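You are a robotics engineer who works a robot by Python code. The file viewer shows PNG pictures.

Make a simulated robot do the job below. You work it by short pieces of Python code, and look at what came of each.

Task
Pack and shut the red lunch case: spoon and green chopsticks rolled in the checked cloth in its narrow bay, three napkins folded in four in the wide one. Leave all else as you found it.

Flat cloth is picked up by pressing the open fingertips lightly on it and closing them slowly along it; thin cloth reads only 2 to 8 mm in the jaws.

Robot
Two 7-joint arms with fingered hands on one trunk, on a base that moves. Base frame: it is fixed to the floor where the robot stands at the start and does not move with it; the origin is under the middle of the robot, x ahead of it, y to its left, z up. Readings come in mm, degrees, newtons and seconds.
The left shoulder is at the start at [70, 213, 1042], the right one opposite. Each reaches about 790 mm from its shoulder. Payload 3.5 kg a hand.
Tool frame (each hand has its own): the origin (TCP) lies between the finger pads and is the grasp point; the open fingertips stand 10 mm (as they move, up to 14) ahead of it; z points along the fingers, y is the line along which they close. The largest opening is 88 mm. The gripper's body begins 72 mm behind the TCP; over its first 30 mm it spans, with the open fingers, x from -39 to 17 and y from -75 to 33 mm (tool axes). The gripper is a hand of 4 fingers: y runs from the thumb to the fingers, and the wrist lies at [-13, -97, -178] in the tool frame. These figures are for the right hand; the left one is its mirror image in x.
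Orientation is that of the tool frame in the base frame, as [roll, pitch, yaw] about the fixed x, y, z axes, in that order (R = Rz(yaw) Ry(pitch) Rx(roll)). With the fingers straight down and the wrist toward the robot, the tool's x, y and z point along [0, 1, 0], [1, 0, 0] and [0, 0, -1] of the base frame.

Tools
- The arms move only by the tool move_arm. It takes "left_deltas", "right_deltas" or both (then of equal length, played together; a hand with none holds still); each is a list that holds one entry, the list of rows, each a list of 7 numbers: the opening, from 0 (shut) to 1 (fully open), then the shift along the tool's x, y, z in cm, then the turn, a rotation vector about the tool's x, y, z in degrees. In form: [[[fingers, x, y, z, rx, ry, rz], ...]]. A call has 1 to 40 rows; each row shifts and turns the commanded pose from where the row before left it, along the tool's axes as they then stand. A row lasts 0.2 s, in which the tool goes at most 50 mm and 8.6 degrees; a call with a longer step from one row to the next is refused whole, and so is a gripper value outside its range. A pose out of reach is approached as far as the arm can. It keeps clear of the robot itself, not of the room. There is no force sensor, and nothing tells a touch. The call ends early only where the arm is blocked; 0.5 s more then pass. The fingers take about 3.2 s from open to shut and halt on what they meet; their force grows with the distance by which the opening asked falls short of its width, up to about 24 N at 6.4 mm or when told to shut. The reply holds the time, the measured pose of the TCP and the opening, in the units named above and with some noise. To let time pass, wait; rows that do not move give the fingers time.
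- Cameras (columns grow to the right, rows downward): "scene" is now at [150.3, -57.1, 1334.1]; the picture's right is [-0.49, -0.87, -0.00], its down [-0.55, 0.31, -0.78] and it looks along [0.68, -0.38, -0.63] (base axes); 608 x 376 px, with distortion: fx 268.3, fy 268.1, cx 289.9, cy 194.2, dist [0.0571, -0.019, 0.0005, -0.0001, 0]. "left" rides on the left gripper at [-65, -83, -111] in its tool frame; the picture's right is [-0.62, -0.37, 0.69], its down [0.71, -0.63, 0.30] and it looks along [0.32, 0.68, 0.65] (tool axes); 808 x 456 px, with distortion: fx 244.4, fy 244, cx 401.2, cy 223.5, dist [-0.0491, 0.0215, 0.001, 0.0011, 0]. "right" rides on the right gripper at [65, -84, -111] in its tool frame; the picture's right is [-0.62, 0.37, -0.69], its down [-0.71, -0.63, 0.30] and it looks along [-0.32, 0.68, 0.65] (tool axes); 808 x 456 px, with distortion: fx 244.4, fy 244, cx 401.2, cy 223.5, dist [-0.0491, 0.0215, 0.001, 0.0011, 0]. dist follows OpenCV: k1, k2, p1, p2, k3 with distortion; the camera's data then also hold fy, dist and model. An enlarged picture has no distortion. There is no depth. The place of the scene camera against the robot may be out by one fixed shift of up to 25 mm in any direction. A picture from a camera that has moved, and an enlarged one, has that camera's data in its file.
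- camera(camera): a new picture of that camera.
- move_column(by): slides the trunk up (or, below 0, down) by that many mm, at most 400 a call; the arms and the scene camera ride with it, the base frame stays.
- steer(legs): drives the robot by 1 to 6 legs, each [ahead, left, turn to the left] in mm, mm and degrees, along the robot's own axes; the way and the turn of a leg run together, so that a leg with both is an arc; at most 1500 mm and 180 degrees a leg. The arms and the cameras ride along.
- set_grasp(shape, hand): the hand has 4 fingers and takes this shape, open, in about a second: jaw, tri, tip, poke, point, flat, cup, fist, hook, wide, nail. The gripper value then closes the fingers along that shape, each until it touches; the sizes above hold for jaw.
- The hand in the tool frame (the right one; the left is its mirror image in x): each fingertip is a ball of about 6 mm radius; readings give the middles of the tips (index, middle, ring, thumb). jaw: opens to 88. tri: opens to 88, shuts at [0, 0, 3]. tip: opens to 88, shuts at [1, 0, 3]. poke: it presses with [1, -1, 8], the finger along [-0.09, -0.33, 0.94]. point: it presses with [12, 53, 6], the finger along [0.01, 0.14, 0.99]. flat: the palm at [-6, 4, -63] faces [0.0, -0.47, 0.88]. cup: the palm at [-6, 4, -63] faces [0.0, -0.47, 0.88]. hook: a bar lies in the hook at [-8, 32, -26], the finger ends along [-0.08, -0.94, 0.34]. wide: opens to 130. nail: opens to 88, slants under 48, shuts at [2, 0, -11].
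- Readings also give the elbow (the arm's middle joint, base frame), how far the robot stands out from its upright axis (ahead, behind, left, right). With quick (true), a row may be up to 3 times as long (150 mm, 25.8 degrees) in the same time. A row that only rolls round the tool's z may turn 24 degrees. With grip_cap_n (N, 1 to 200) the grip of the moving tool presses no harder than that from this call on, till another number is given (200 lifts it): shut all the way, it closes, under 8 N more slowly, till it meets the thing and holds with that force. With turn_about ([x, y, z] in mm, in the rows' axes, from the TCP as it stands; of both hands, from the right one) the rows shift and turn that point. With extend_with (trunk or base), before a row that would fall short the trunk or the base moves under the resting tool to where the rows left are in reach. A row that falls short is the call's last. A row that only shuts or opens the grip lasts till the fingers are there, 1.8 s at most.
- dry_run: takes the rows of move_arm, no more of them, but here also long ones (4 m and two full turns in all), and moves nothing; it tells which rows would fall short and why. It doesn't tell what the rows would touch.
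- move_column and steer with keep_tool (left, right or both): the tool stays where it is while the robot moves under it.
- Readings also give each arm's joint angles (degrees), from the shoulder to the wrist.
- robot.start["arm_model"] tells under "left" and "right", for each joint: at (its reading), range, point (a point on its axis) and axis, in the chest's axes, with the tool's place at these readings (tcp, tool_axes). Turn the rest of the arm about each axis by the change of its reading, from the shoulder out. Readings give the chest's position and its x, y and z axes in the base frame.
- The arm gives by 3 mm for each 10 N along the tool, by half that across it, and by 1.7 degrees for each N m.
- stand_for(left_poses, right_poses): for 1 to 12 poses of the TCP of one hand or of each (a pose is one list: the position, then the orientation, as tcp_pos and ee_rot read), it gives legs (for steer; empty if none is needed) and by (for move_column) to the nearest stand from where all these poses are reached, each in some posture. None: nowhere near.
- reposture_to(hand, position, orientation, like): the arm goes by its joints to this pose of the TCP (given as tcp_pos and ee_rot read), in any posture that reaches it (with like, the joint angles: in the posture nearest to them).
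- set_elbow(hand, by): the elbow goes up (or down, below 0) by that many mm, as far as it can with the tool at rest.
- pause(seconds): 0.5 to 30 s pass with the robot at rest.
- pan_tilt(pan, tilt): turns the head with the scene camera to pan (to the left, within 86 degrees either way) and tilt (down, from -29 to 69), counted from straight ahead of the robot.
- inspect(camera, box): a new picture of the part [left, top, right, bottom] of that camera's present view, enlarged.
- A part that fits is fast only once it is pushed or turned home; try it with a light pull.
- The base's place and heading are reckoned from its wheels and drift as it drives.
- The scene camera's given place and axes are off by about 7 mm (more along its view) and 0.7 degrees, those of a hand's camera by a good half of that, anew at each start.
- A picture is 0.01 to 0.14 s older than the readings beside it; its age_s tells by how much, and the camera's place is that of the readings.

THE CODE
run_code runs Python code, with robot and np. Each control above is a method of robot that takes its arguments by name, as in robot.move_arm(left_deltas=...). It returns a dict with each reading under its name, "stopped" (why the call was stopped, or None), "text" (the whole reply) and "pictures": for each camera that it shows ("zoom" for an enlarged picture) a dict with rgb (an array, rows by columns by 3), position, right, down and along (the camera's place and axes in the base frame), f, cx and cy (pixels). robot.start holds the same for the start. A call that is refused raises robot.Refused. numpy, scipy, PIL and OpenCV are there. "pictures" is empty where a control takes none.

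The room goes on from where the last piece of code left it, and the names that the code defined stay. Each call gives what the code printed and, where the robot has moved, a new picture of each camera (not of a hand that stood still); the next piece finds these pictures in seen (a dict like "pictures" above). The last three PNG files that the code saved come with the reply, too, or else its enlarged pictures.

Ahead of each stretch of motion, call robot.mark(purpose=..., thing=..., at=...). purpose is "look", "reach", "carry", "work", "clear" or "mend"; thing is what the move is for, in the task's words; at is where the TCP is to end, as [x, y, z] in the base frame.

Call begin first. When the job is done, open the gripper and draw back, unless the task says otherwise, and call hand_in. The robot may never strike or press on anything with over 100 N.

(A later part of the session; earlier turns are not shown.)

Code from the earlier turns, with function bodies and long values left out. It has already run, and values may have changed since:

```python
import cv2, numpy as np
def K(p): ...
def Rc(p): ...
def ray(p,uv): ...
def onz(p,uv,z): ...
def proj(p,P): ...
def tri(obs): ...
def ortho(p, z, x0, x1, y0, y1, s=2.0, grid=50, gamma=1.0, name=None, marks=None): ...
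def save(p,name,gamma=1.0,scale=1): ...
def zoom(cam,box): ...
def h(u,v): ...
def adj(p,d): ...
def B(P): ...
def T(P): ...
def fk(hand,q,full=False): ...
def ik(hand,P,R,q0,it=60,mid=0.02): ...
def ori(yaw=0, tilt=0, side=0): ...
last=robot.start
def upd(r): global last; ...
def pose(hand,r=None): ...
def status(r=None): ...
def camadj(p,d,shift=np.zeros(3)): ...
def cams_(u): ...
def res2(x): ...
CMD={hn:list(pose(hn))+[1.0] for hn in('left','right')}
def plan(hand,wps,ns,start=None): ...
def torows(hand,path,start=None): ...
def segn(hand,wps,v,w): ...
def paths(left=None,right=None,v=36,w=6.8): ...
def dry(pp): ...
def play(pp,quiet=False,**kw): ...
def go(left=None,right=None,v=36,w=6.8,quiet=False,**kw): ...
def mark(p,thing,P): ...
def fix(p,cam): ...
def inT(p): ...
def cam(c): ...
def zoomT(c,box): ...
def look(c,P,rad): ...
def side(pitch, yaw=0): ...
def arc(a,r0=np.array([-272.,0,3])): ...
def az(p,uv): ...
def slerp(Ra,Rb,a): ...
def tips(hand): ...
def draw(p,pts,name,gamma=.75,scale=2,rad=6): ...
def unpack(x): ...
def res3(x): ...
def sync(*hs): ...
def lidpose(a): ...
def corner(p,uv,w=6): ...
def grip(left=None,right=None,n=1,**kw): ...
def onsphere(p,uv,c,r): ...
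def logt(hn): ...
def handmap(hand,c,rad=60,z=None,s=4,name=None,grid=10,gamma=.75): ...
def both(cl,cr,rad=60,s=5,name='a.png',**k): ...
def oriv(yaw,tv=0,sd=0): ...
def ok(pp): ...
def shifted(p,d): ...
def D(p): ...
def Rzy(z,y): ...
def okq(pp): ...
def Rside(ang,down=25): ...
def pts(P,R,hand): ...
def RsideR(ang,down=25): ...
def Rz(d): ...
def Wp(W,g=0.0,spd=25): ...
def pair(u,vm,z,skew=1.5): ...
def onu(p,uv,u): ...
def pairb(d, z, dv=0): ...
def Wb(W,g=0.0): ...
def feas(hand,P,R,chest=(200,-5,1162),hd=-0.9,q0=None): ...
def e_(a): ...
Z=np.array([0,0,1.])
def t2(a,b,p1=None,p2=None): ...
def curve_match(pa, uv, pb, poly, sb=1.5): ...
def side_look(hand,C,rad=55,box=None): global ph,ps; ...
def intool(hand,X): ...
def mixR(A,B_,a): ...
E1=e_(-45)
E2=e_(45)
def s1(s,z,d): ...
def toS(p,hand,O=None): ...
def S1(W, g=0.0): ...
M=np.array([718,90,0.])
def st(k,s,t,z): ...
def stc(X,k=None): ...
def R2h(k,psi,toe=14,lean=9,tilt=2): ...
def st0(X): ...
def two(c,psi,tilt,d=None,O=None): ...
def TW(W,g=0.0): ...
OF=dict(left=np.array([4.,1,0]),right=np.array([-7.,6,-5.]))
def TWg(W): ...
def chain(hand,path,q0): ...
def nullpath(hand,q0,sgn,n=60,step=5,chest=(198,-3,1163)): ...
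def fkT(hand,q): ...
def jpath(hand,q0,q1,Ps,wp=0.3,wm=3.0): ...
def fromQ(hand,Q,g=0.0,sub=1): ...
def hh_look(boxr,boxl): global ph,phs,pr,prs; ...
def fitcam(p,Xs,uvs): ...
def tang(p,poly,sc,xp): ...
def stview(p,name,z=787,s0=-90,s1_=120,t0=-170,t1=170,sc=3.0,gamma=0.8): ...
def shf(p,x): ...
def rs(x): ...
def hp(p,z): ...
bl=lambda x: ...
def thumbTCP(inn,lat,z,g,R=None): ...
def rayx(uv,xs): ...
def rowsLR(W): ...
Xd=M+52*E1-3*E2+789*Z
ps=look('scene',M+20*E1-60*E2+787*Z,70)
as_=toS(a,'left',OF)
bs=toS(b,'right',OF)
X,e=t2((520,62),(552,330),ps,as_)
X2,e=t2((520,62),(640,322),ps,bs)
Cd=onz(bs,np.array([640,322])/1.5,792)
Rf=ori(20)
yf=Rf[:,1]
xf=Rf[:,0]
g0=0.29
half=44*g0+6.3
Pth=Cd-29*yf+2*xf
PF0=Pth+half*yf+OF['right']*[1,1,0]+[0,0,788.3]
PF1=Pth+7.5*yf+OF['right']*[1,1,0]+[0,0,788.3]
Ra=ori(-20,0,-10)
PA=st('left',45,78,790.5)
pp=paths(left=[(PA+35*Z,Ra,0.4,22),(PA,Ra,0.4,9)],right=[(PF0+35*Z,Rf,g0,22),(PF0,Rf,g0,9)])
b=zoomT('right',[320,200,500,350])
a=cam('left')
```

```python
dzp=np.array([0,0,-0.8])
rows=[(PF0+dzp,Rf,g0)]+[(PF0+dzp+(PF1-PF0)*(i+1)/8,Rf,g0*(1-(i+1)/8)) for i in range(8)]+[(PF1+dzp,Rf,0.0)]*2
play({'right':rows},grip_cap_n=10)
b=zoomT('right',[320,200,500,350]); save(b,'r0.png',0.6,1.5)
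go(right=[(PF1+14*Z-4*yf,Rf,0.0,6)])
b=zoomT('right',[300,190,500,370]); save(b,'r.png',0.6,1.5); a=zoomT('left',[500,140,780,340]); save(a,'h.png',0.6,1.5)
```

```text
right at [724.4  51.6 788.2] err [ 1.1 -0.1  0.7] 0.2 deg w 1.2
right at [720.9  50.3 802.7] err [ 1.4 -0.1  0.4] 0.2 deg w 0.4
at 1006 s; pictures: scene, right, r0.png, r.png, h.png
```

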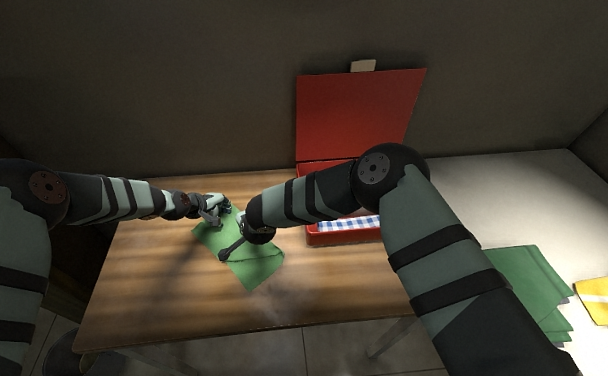

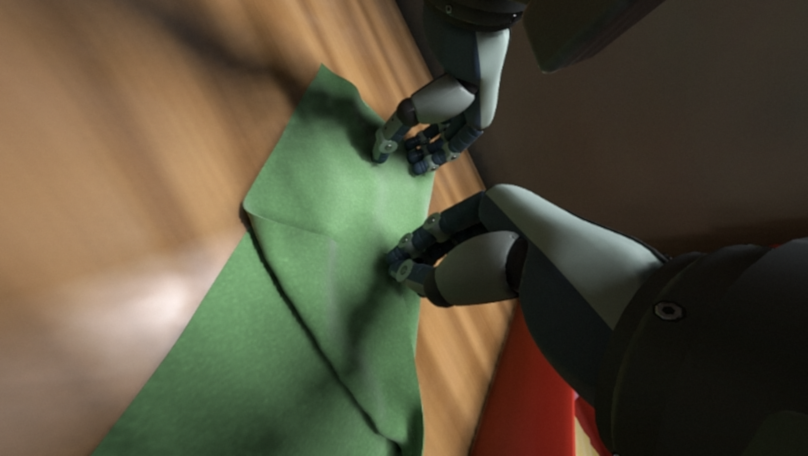

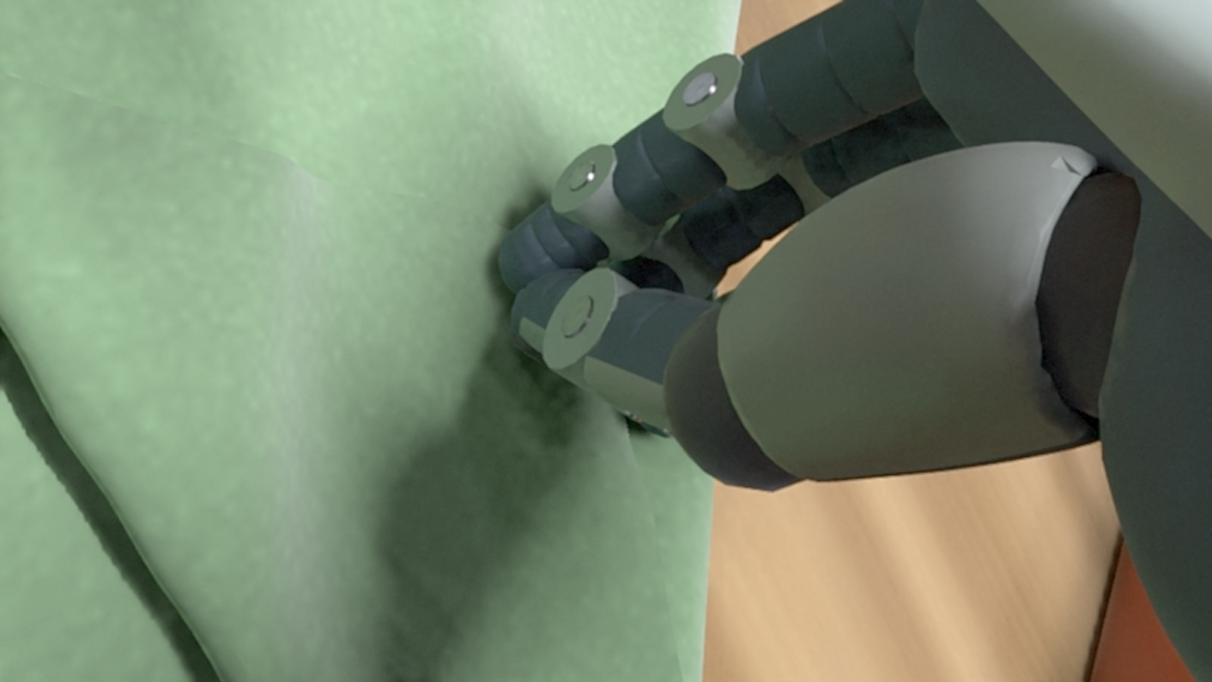

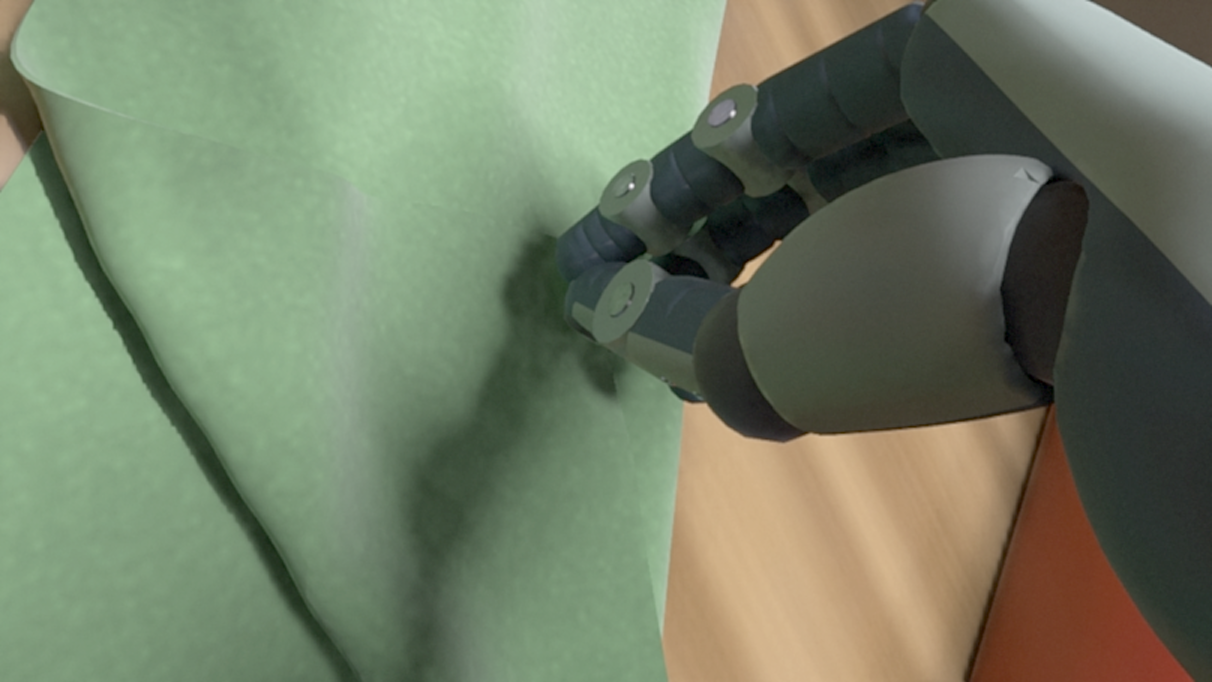

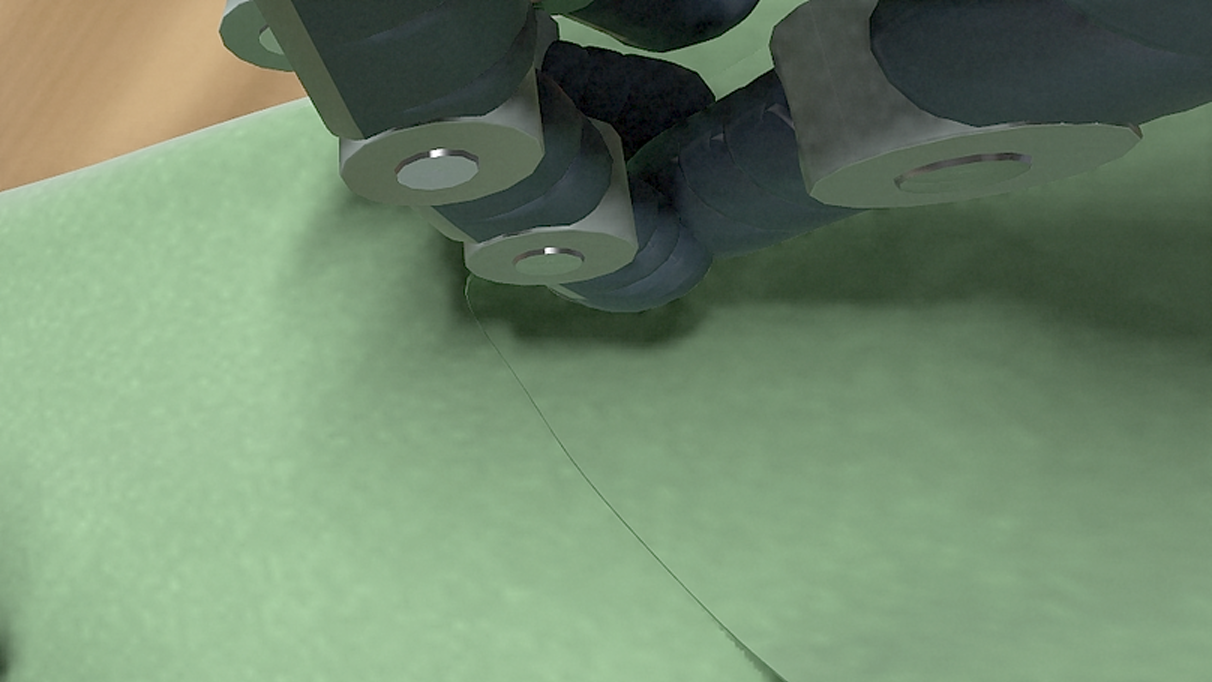

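```python
as_=toS(a,'left',OF); bs=toS(b,'right',OF)
print([st0(onz(as_,np.array(x)/1.5,790)) for x in [(468,290),(500,355),(600,490),(785,680)]])
print([st0(onz(bs,np.array(x)/1.5,789)) for x in [(500,215),(370,195),(617,375),(625,420),(650,560)]])
print('ridge',[st0(onz(bs,np.array(x)/1.5,794)) for x in [(340,182),(345,400),(400,640)]])
print(last['right_fingertips'],[st0(x-OF['right']) for x in tips('right')])
stview(toS(cam('right'),'right',OF),'r.png',s0=-70,s1_=110,t0=-150,t1=60,sc=4.5); stview(toS(cam('left'),'left',OF),'h.png',s0=-70,s1_=110,t0=-150,t1=60,sc=4.5)
```

```text
[array([ 45.3,  -8.7, 790. ]), array([ 36.2,  -8.3, 790. ]), array([ 19.1, -10.4, 790. ]), array([  0.1, -15.5, 790. ])]
[array([ 28. , -10.4, 789. ]), array([  1.7, -16. , 789. ]), array([ 60.4, -32.6, 789. ]), array([ 63.3, -40.5, 789. ]), array([ 72., -64., 789.])]
ridge [array([ -6.1, -18. , 794. ]), array([  2.3, -49.4, 794. ]), array([ 17.9, -78.8, 794. ])]
[[5.8, 4.2, 2.9], [-8.9, 4.5, 2.3], [-22.8, 1.2, -0.8], [-0.7, -1.4, 0.0]] [array([ 35.8, -19. , 804.8]), array([ 49.3, -25. , 805.4]), array([ 60.5, -33.8, 808.6]), array([ 39.3, -26.9, 807.7])]
at 1006 s; pictures: r.png, h.png
```

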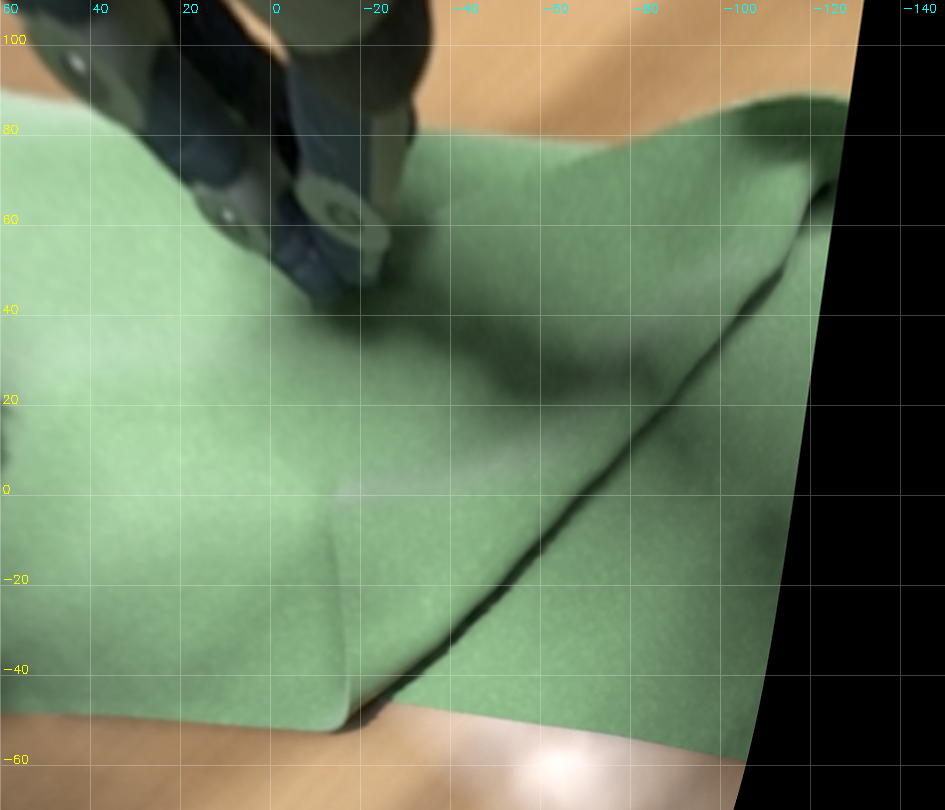

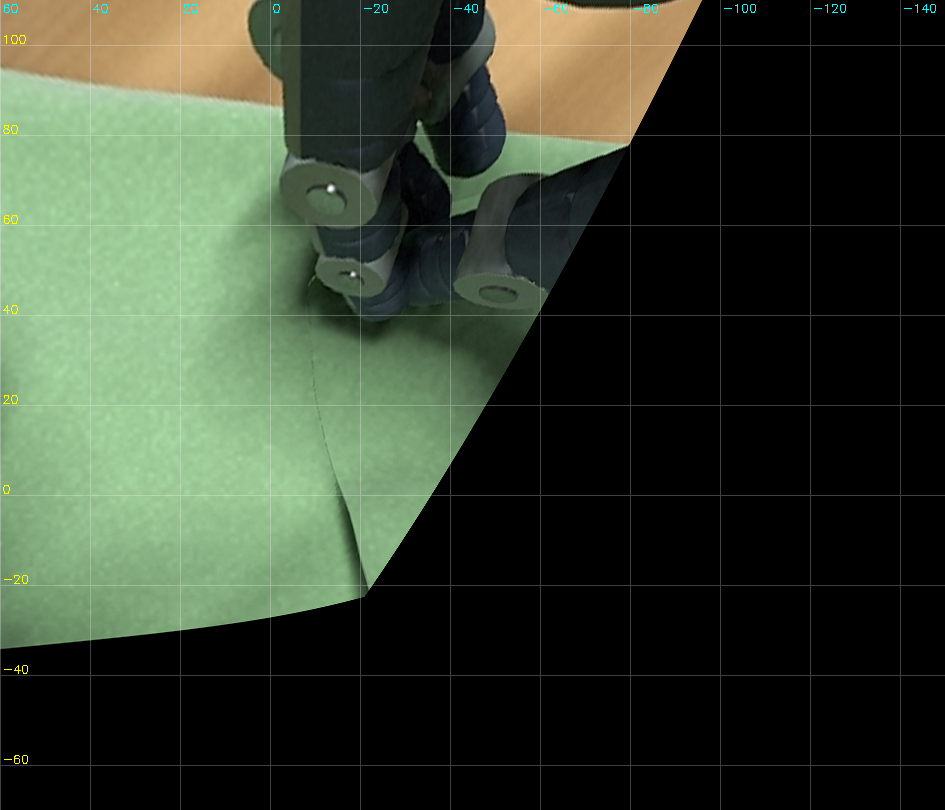

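```python
Rf=ori(20,4); yf=e_(20); xf=e_(110); g0=0.35; half=44*g0+6.3
Pfi=M+43.5*E1-16.5*E2+2*xf; Pfi[2]=0
PF0=Pfi-half*yf+OF['right']*[1,1,0]+[0,0,786]; PF1=PF0-(half-9)*yf+[0,0,-0.6]
mark('mend','green napkin corner',PF0)
go(right=[(PF0+11*Z,Rf,g0,None,6),(PF0,Rf,g0,None,3)]); print(last['right_fingertips'])
rows=[(PF0+(PF1-PF0)*(i+1)/10,Rf,g0*(1-(i+1)/10)) for i in range(10)]+[(PF1,Rf,0.0)]*2
play({'right':rows},grip_cap_n=10)
b=zoomT('right',[300,190,500,370]); save(b,'r.png',0.6,1.5); a=zoomT('left',[500,140,808,360]); save(a,'h.png',0.6,1.5)
```

```text
right at [710.4  48.3 789.1] err [1.4 0.2 3.1] 0.1 deg w 31.2
[[5.5, 20.6, 3.0], [-9.1, 20.4, 3.2], [-23.4, 22.3, 0.2], [-0.4, -22.0, 2.7]]
right at [698.1  43.5 786. ] err [ 1.  -0.2  0.6] 0.1 deg w 5.5
at 1011 s; pictures: scene, right, r.png, h.png
```

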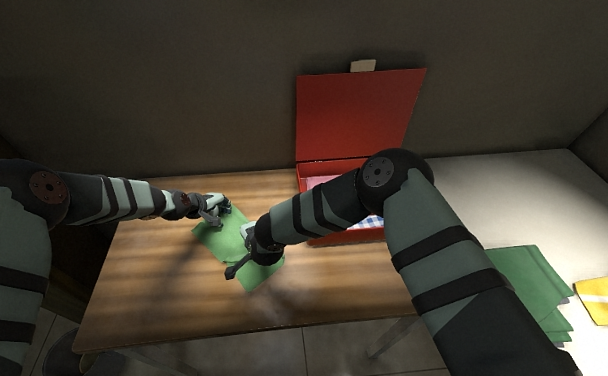

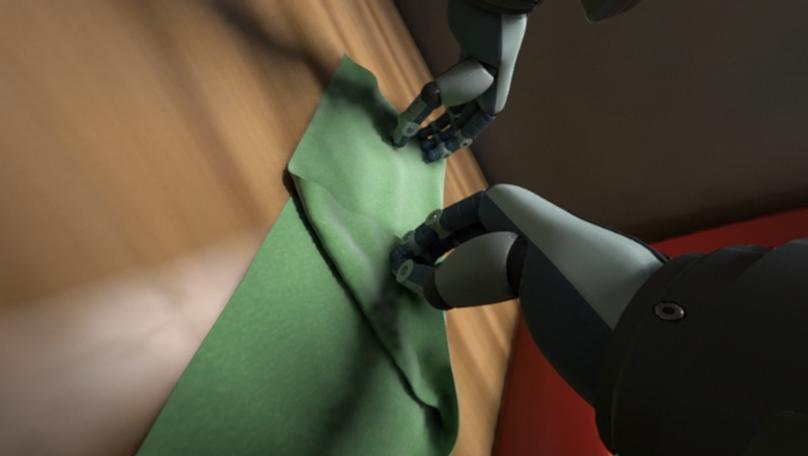

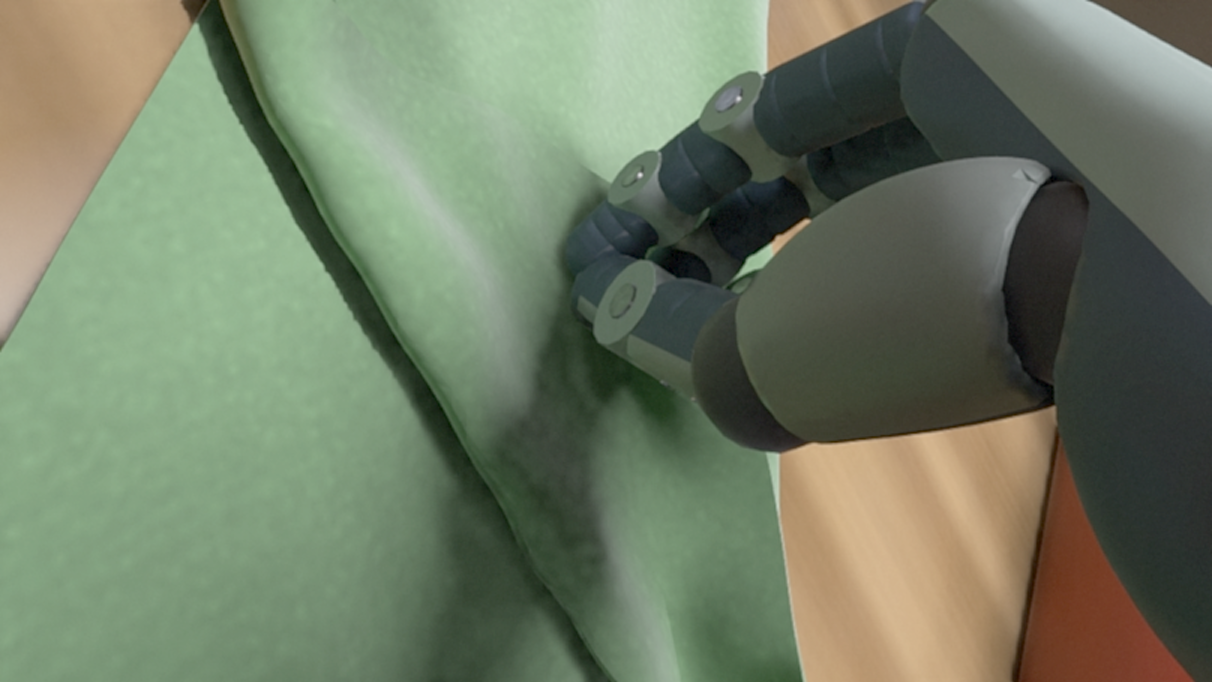

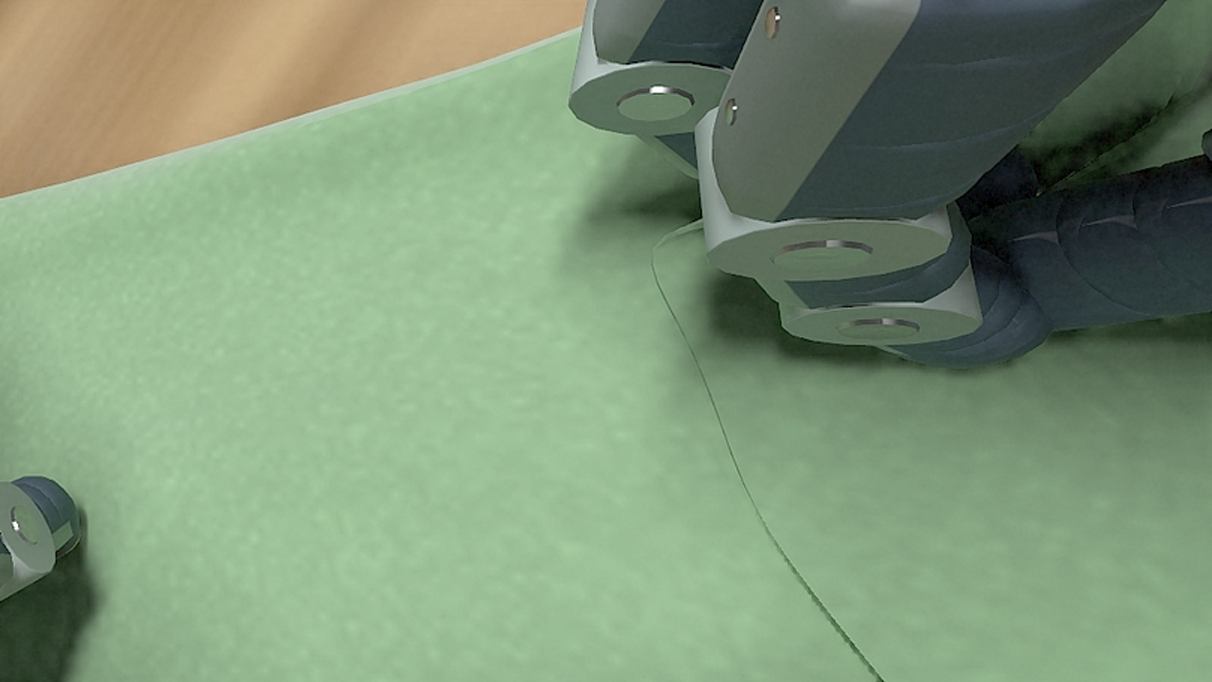

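```python
print(last['right_fingertips'])
go(right=[(PF1+18*Z-5*yf,Rf,0.0,7)]); print(last['right_fingertips'])
b=zoomT('right',[260,150,500,440]); save(b,'r.png',0.6,1.5); a=zoomT('left',[500,120,808,400]); save(a,'h.png',0.6,1.5)
```

```text
[[5.0, 5.7, 2.5], [-8.7, 6.2, 2.2], [-23.1, 4.2, -0.2], [0.3, 0.4, -1.0]]
right at [693.4  42.  803.2] err [ 1.  -0.  -0.2] 0.2 deg w 0.0
[[5.6, 4.8, 3.0], [-9.3, 3.5, 2.9], [-24.3, -1.1, 0.1], [0.1, -4.7, 1.9]]
at 1012 s; pictures: scene, right, r.png, h.png
```

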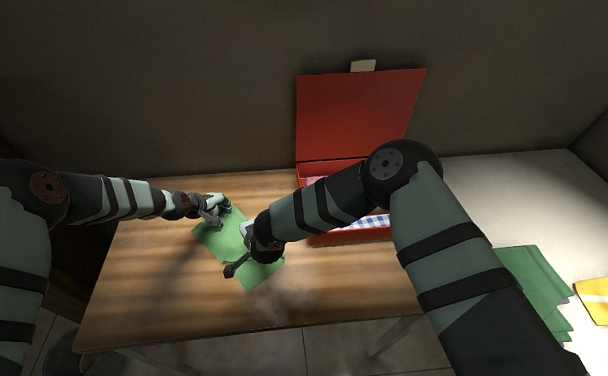

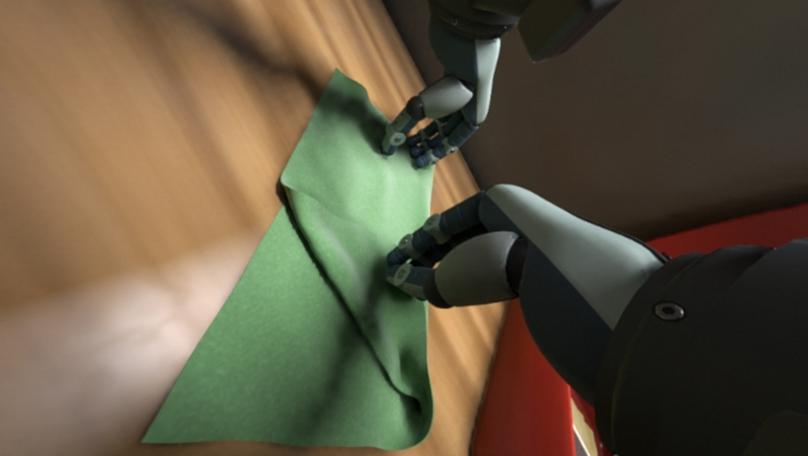

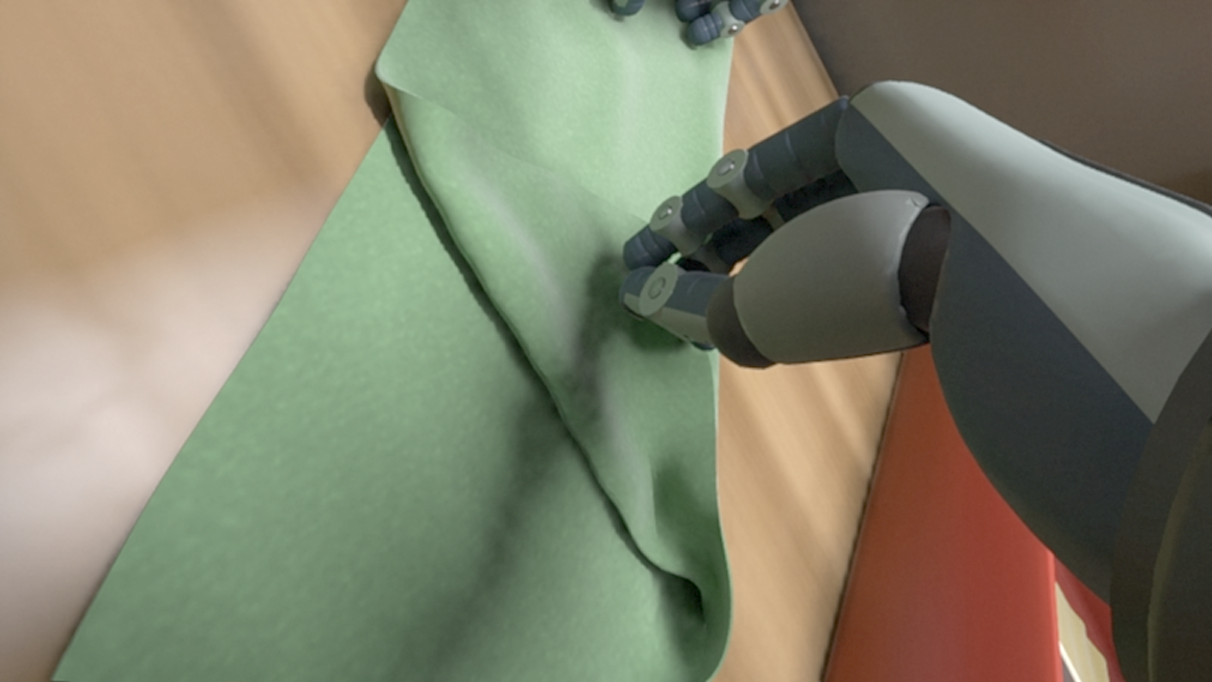

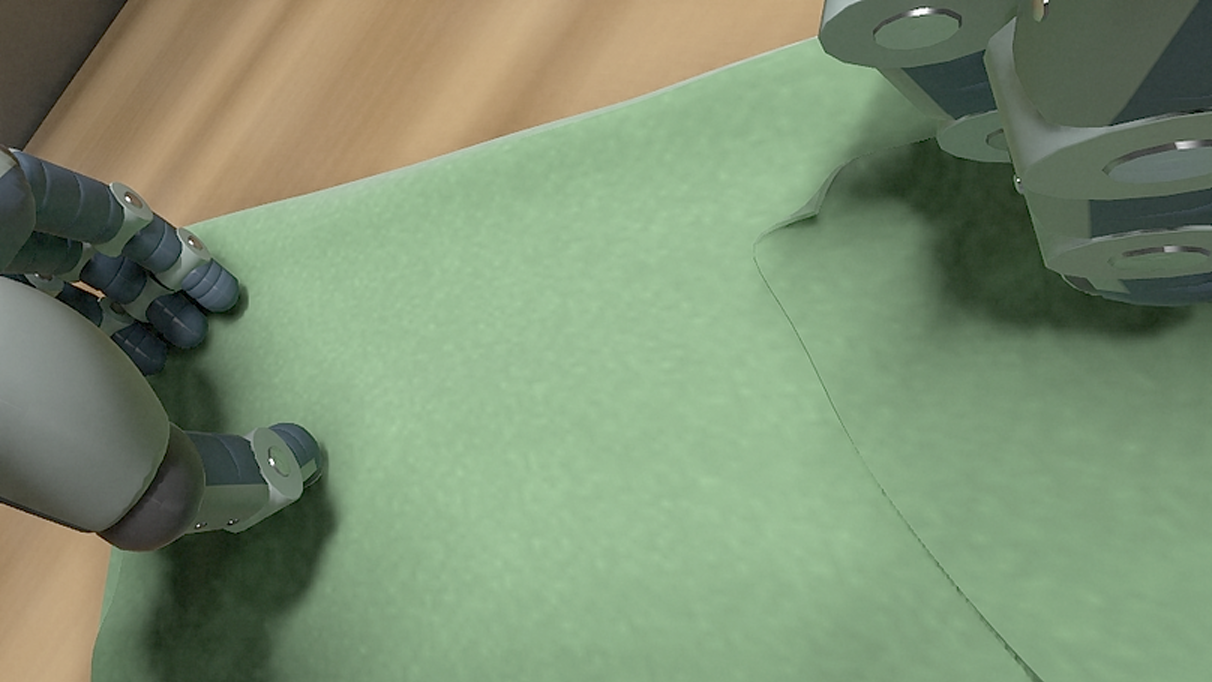

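```python
HL,HR=R2h('left',41,14,10,-0.5),R2h('right',41,14,10,-0.5)
Wl=[(PA+25*Z,Ra,0.4,12),(st('left',-22,8,850),HL,0.36,22)]
Wr=[(CMD['right'][0]+22*Z,Rf,0.1,12),(st('right',65,-2,848),HR,0.45,22)]
pp=paths(left=Wl,right=Wr)
if ok(pp):
    mark('reach','green napkin middle',Wr[-1][0]); play(pp)
    kw=dict(s0=-80,s1_=120,t0=-150,t1=150,sc=3.6)
    stview(toS(cam('left'),'left',OF),'h.png',**kw); stview(toS(cam('right'),'right',OF),'r.png',**kw); stview(look('scene',[740,70,783],150),'s.png',**kw)
```

```text
left at [711.6 112.9 849.7] err [-0.5  0.6 -0.3] 0.3 deg w 32.8
right at [756.9  48.4 842.8] err [ 1.4 -0.3 -0.2] 0.2 deg w 38.6
at 1015 s; pictures: scene, right, left, h.png, r.png, s.png
```

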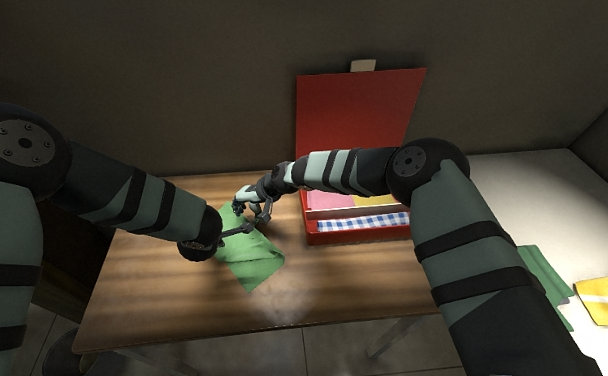

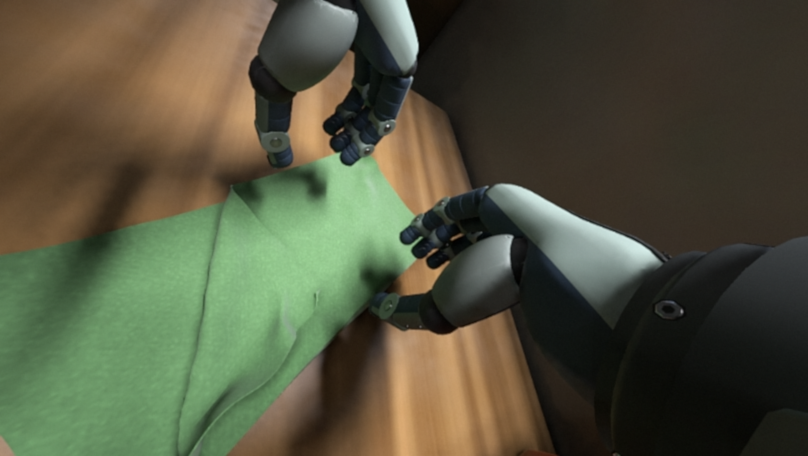

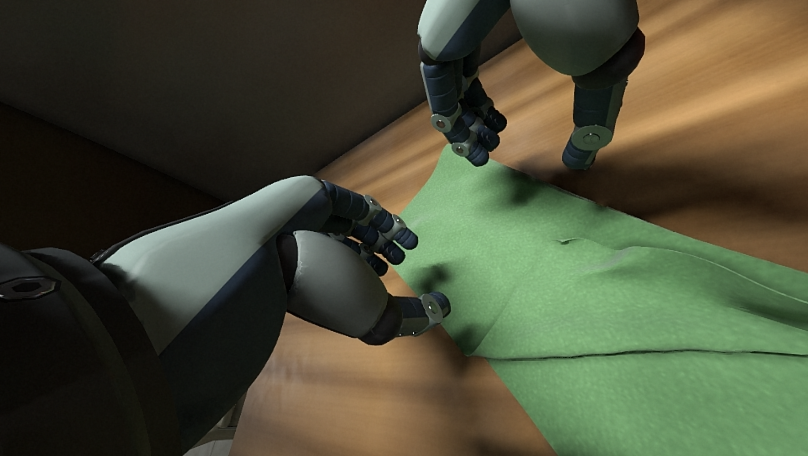

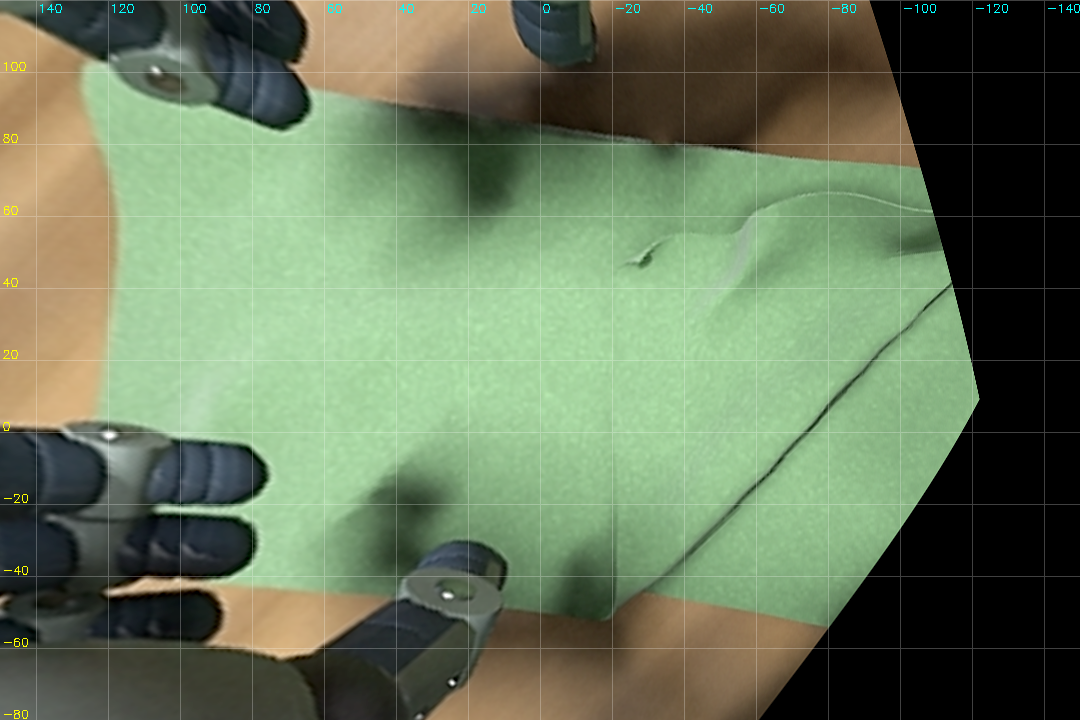

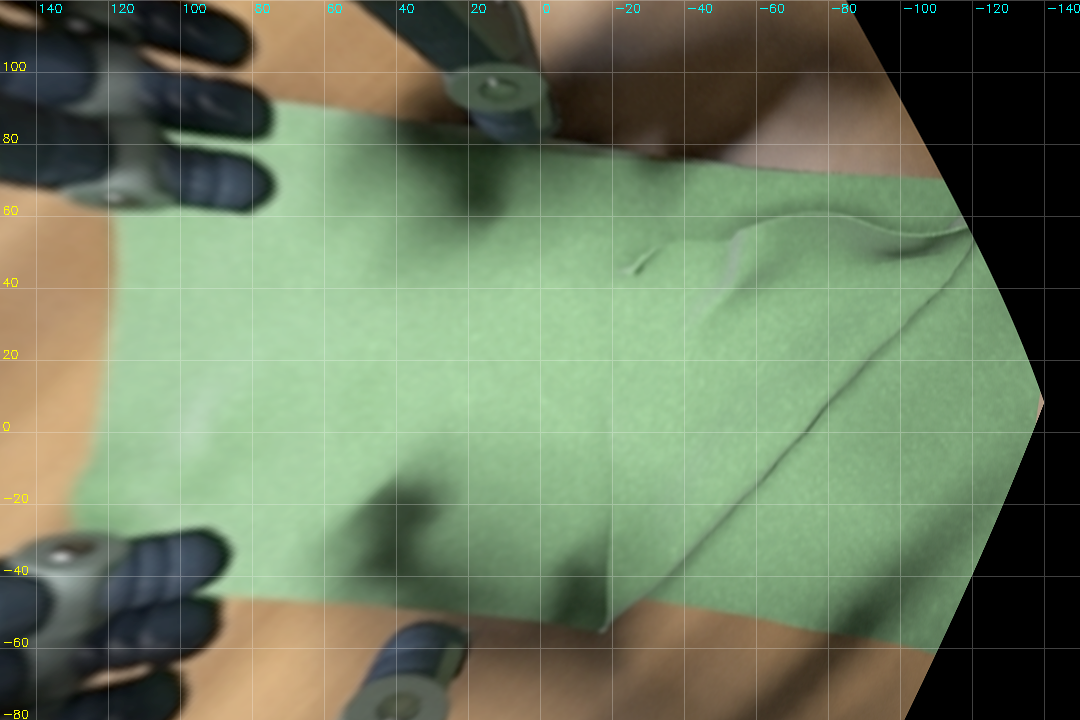

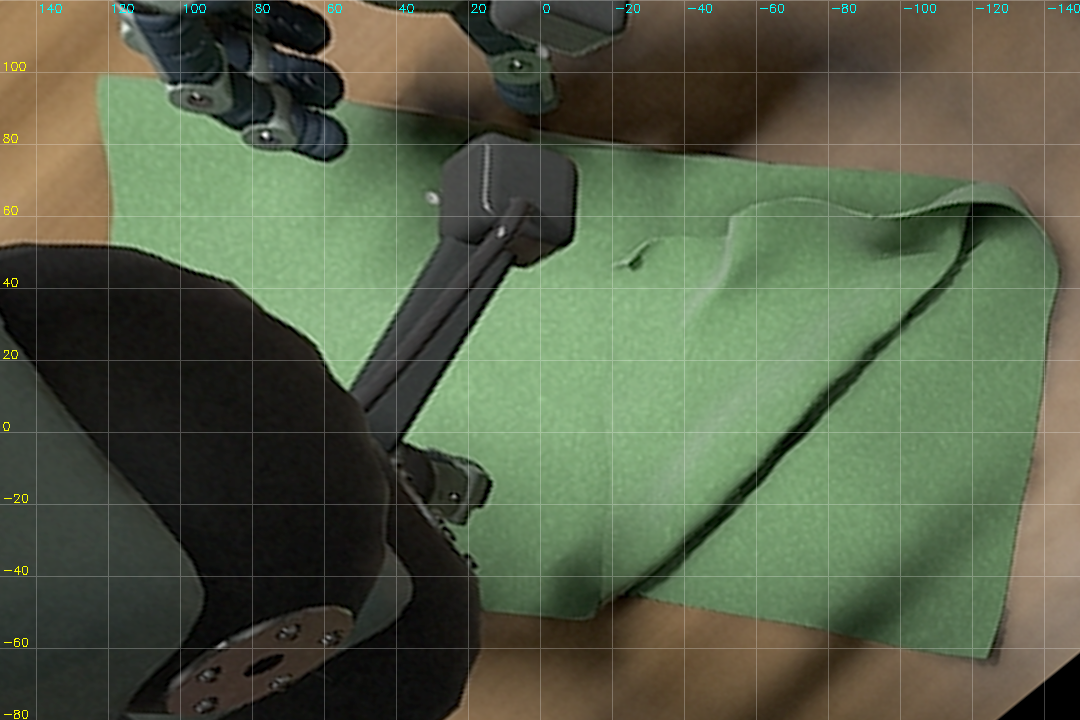

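```python
PR=st('right',62,-7,791.3); PL=st('left',-22,3,790)
mark('reach','green napkin middle',PR)
go(left=[(PL+36*Z,HL,0.32,14),(PL+28*Z,HL,0.32,None,3)],right=[(PR+12*Z,HR,0.45,14),(PR,HR,0.45,None,3)])
go(right=[(PR,HR,0.0,None,9),(PR,HR,0.0,None,2)],grip_cap_n=12)
go(right=[(PR+22*Z,HR,0.0,6)])
a=cam('left'); save(a,'h.png',0.7,1.5); b=cam('right'); save(b,'r.png',0.7,1.5); stview(look('scene',[740,70,783],150),'s.png',**kw)
```

```text
left at [707.8 109.4 818.5] err [-0.8  0.7  0.5] 0.3 deg w 29.2
right at [751.4  47.3 788.4] err [1.5 0.1 2.1] 0.2 deg w 39.0
right at [751.4  46.5 787.3] err [ 1.5 -0.7  1. ] 0.1 deg w 9.8
right at [750.7  46.3 808.7] err [ 0.8 -0.9  0.4] 0.1 deg w 6.2
at 1021 s; pictures: scene, right, left, h.png, r.png, s.png
```

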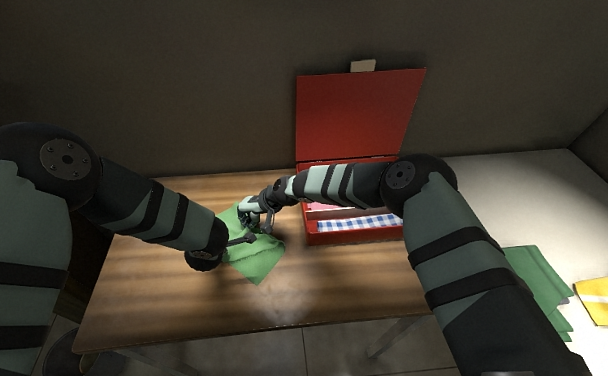

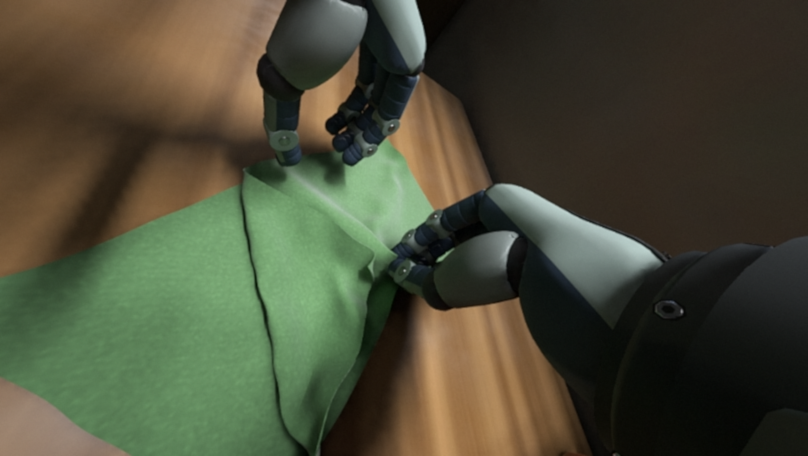

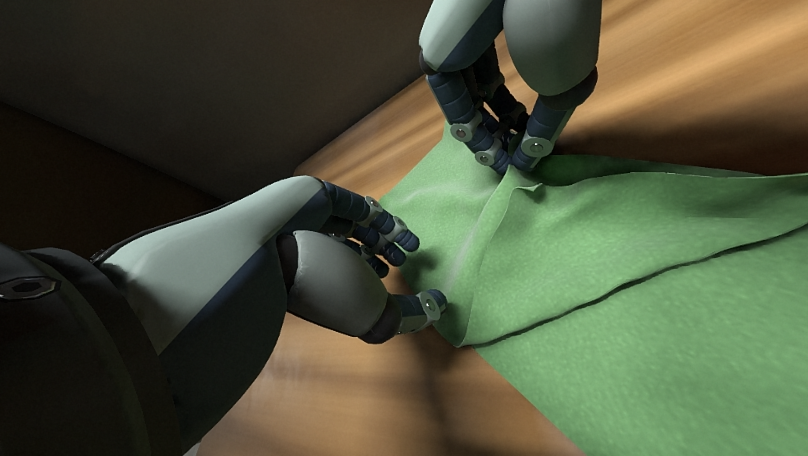

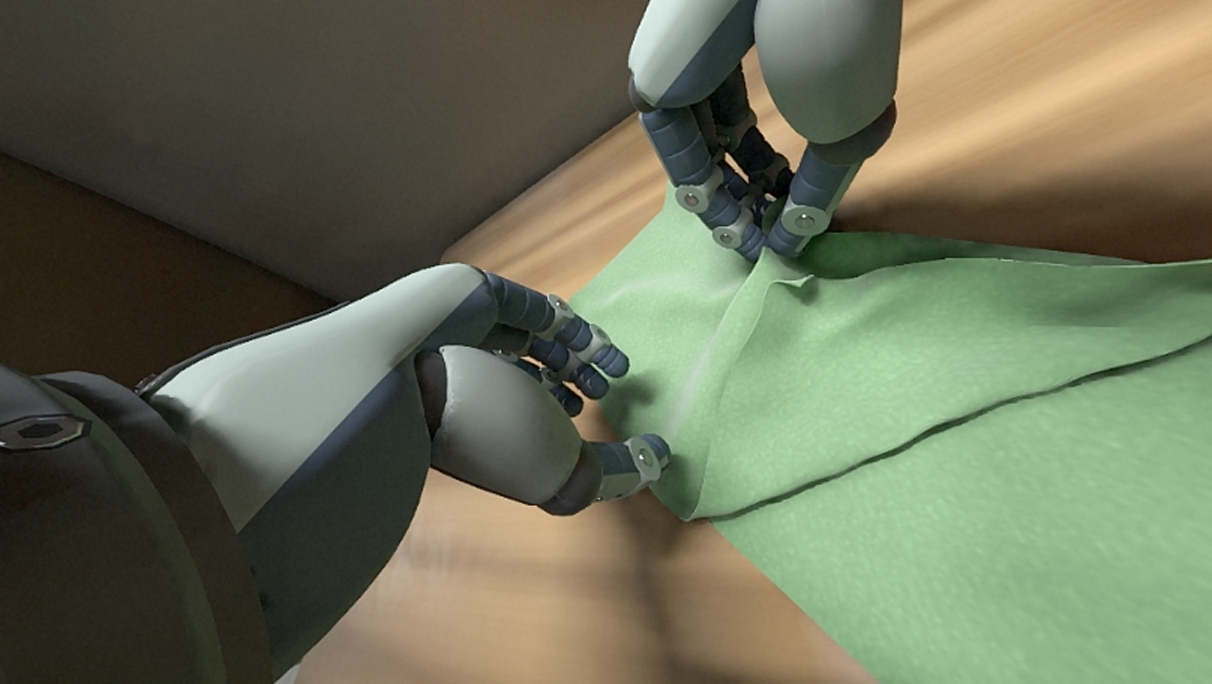

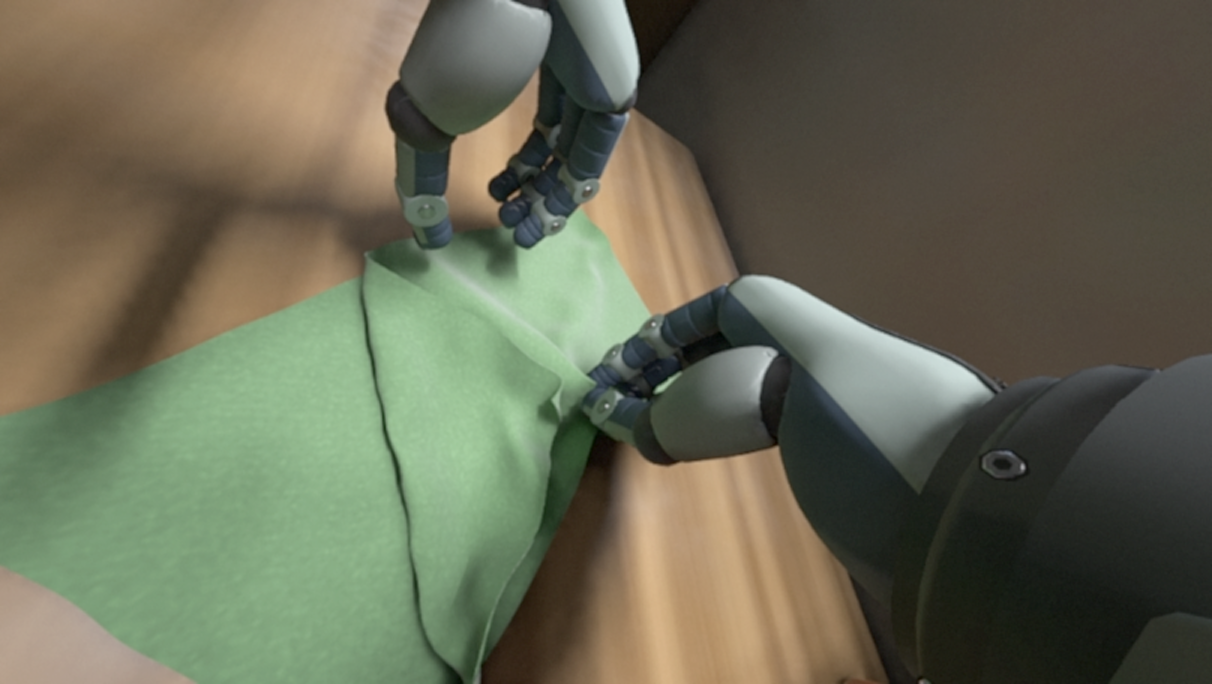

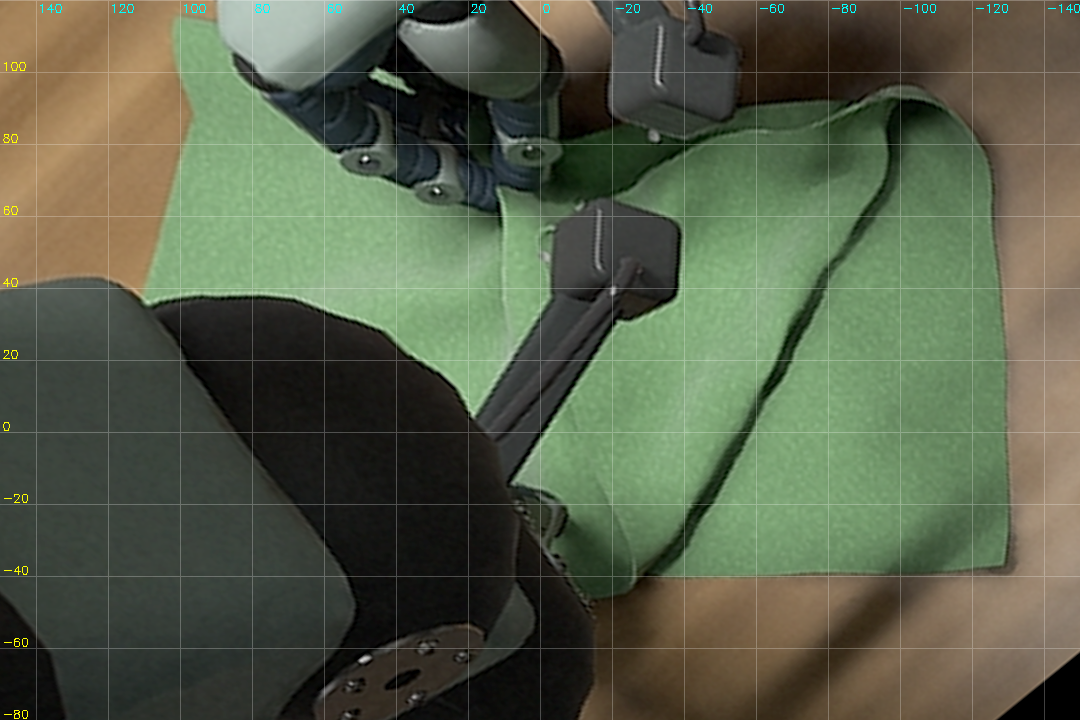

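```python
als=toS(a,'left',OF); brs=toS(b,'right',OF)
for uv in [(675,425),(690,385)]:
    X,e=curve_match(als,np.array(uv)/1.5,brs,[(425,248),(480,293),(530,330),(585,372)]); print('ridge',st0(X),e)
for uv in [(700,500),(708,440),(718,390),(740,345)]:
    X,e=curve_match(als,np.array(uv)/1.5,brs,[(367,256),(420,288),(460,305),(520,352),(560,378)]); print('flap edge',st0(X),e)
print('flap root',st0(tri([(als,np.array([688,520])/1.5),(brs,np.array([367,254])/1.5)])[0]))
print('near edge',[st0(onz(als,np.array(x)/1.5,790)) for x in [(597,405),(650,487)]],[st0(onz(brs,np.array(x)/1.5,790)) for x in [(410,238),(470,230),(500,228),(580,210)]])
print([st0(x-OF['left']) for x in tips('left')])
```

```text
ridge [-17.  -12.8 807. ] 0.2
ridge [ -1.   -4.9 801.8] 0.3
flap edge [-30.3 -38.5 812.7] 0.4
flap edge [-14.1 -25.3 804.1] 0.2
flap edge [  3.2 -16.1 801.4] 0.4
flap edge [ 21.3 -15.9 806.8] 0.3
flap root [-39.8 -34.3 802.4]
near edge [array([-34.7,  40.2, 790. ]), array([-44.6,  -9.8, 790. ])] [array([-46.2,  -5.7, 790. ]), array([-39.1,  24.9, 790. ]), array([-33.8,  42.5, 790. ]), array([-23.4, 114.3, 790. ])]
[array([-11.7,  20.2, 815.6]), array([-24.6,  24.8, 814. ]), array([-39.2,  29.4, 813.9]), array([-29.5, -16.5, 814.6])]
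at 1021 s; pictures: none, as the robot has not moved
```

```python
PL=st('left',-18,-1.5,790)
mark('reach','green napkin middle',PL)
go(left=[(PL+14*Z,HL,0.32,8),(PL,HL,0.32,6)])
go(left=[(PL,HL,0.0,None,7),(PL,HL,0.0,None,2)],grip_cap_n=12)
a=zoomT('left',[350,120,620,370]); save(a,'h.png',0.6,1.5); b=zoomT('right',[210,110,430,310]); save(b,'r.png',0.6,1.5)
print(np.linalg.norm((pose('left')[0]-OF['left']-pose('right')[0]+OF['right'])))
```

```text
left at [708.2 103.  792.7] err [-0.   0.3  2.7] 0.4 deg w 29.6
left at [709.1 102.8 792.1] err [0.9 0.2 2.1] 0.4 deg w 7.4
83.35076839723239
at 1025 s; pictures: scene, left, h.png, r.png
```

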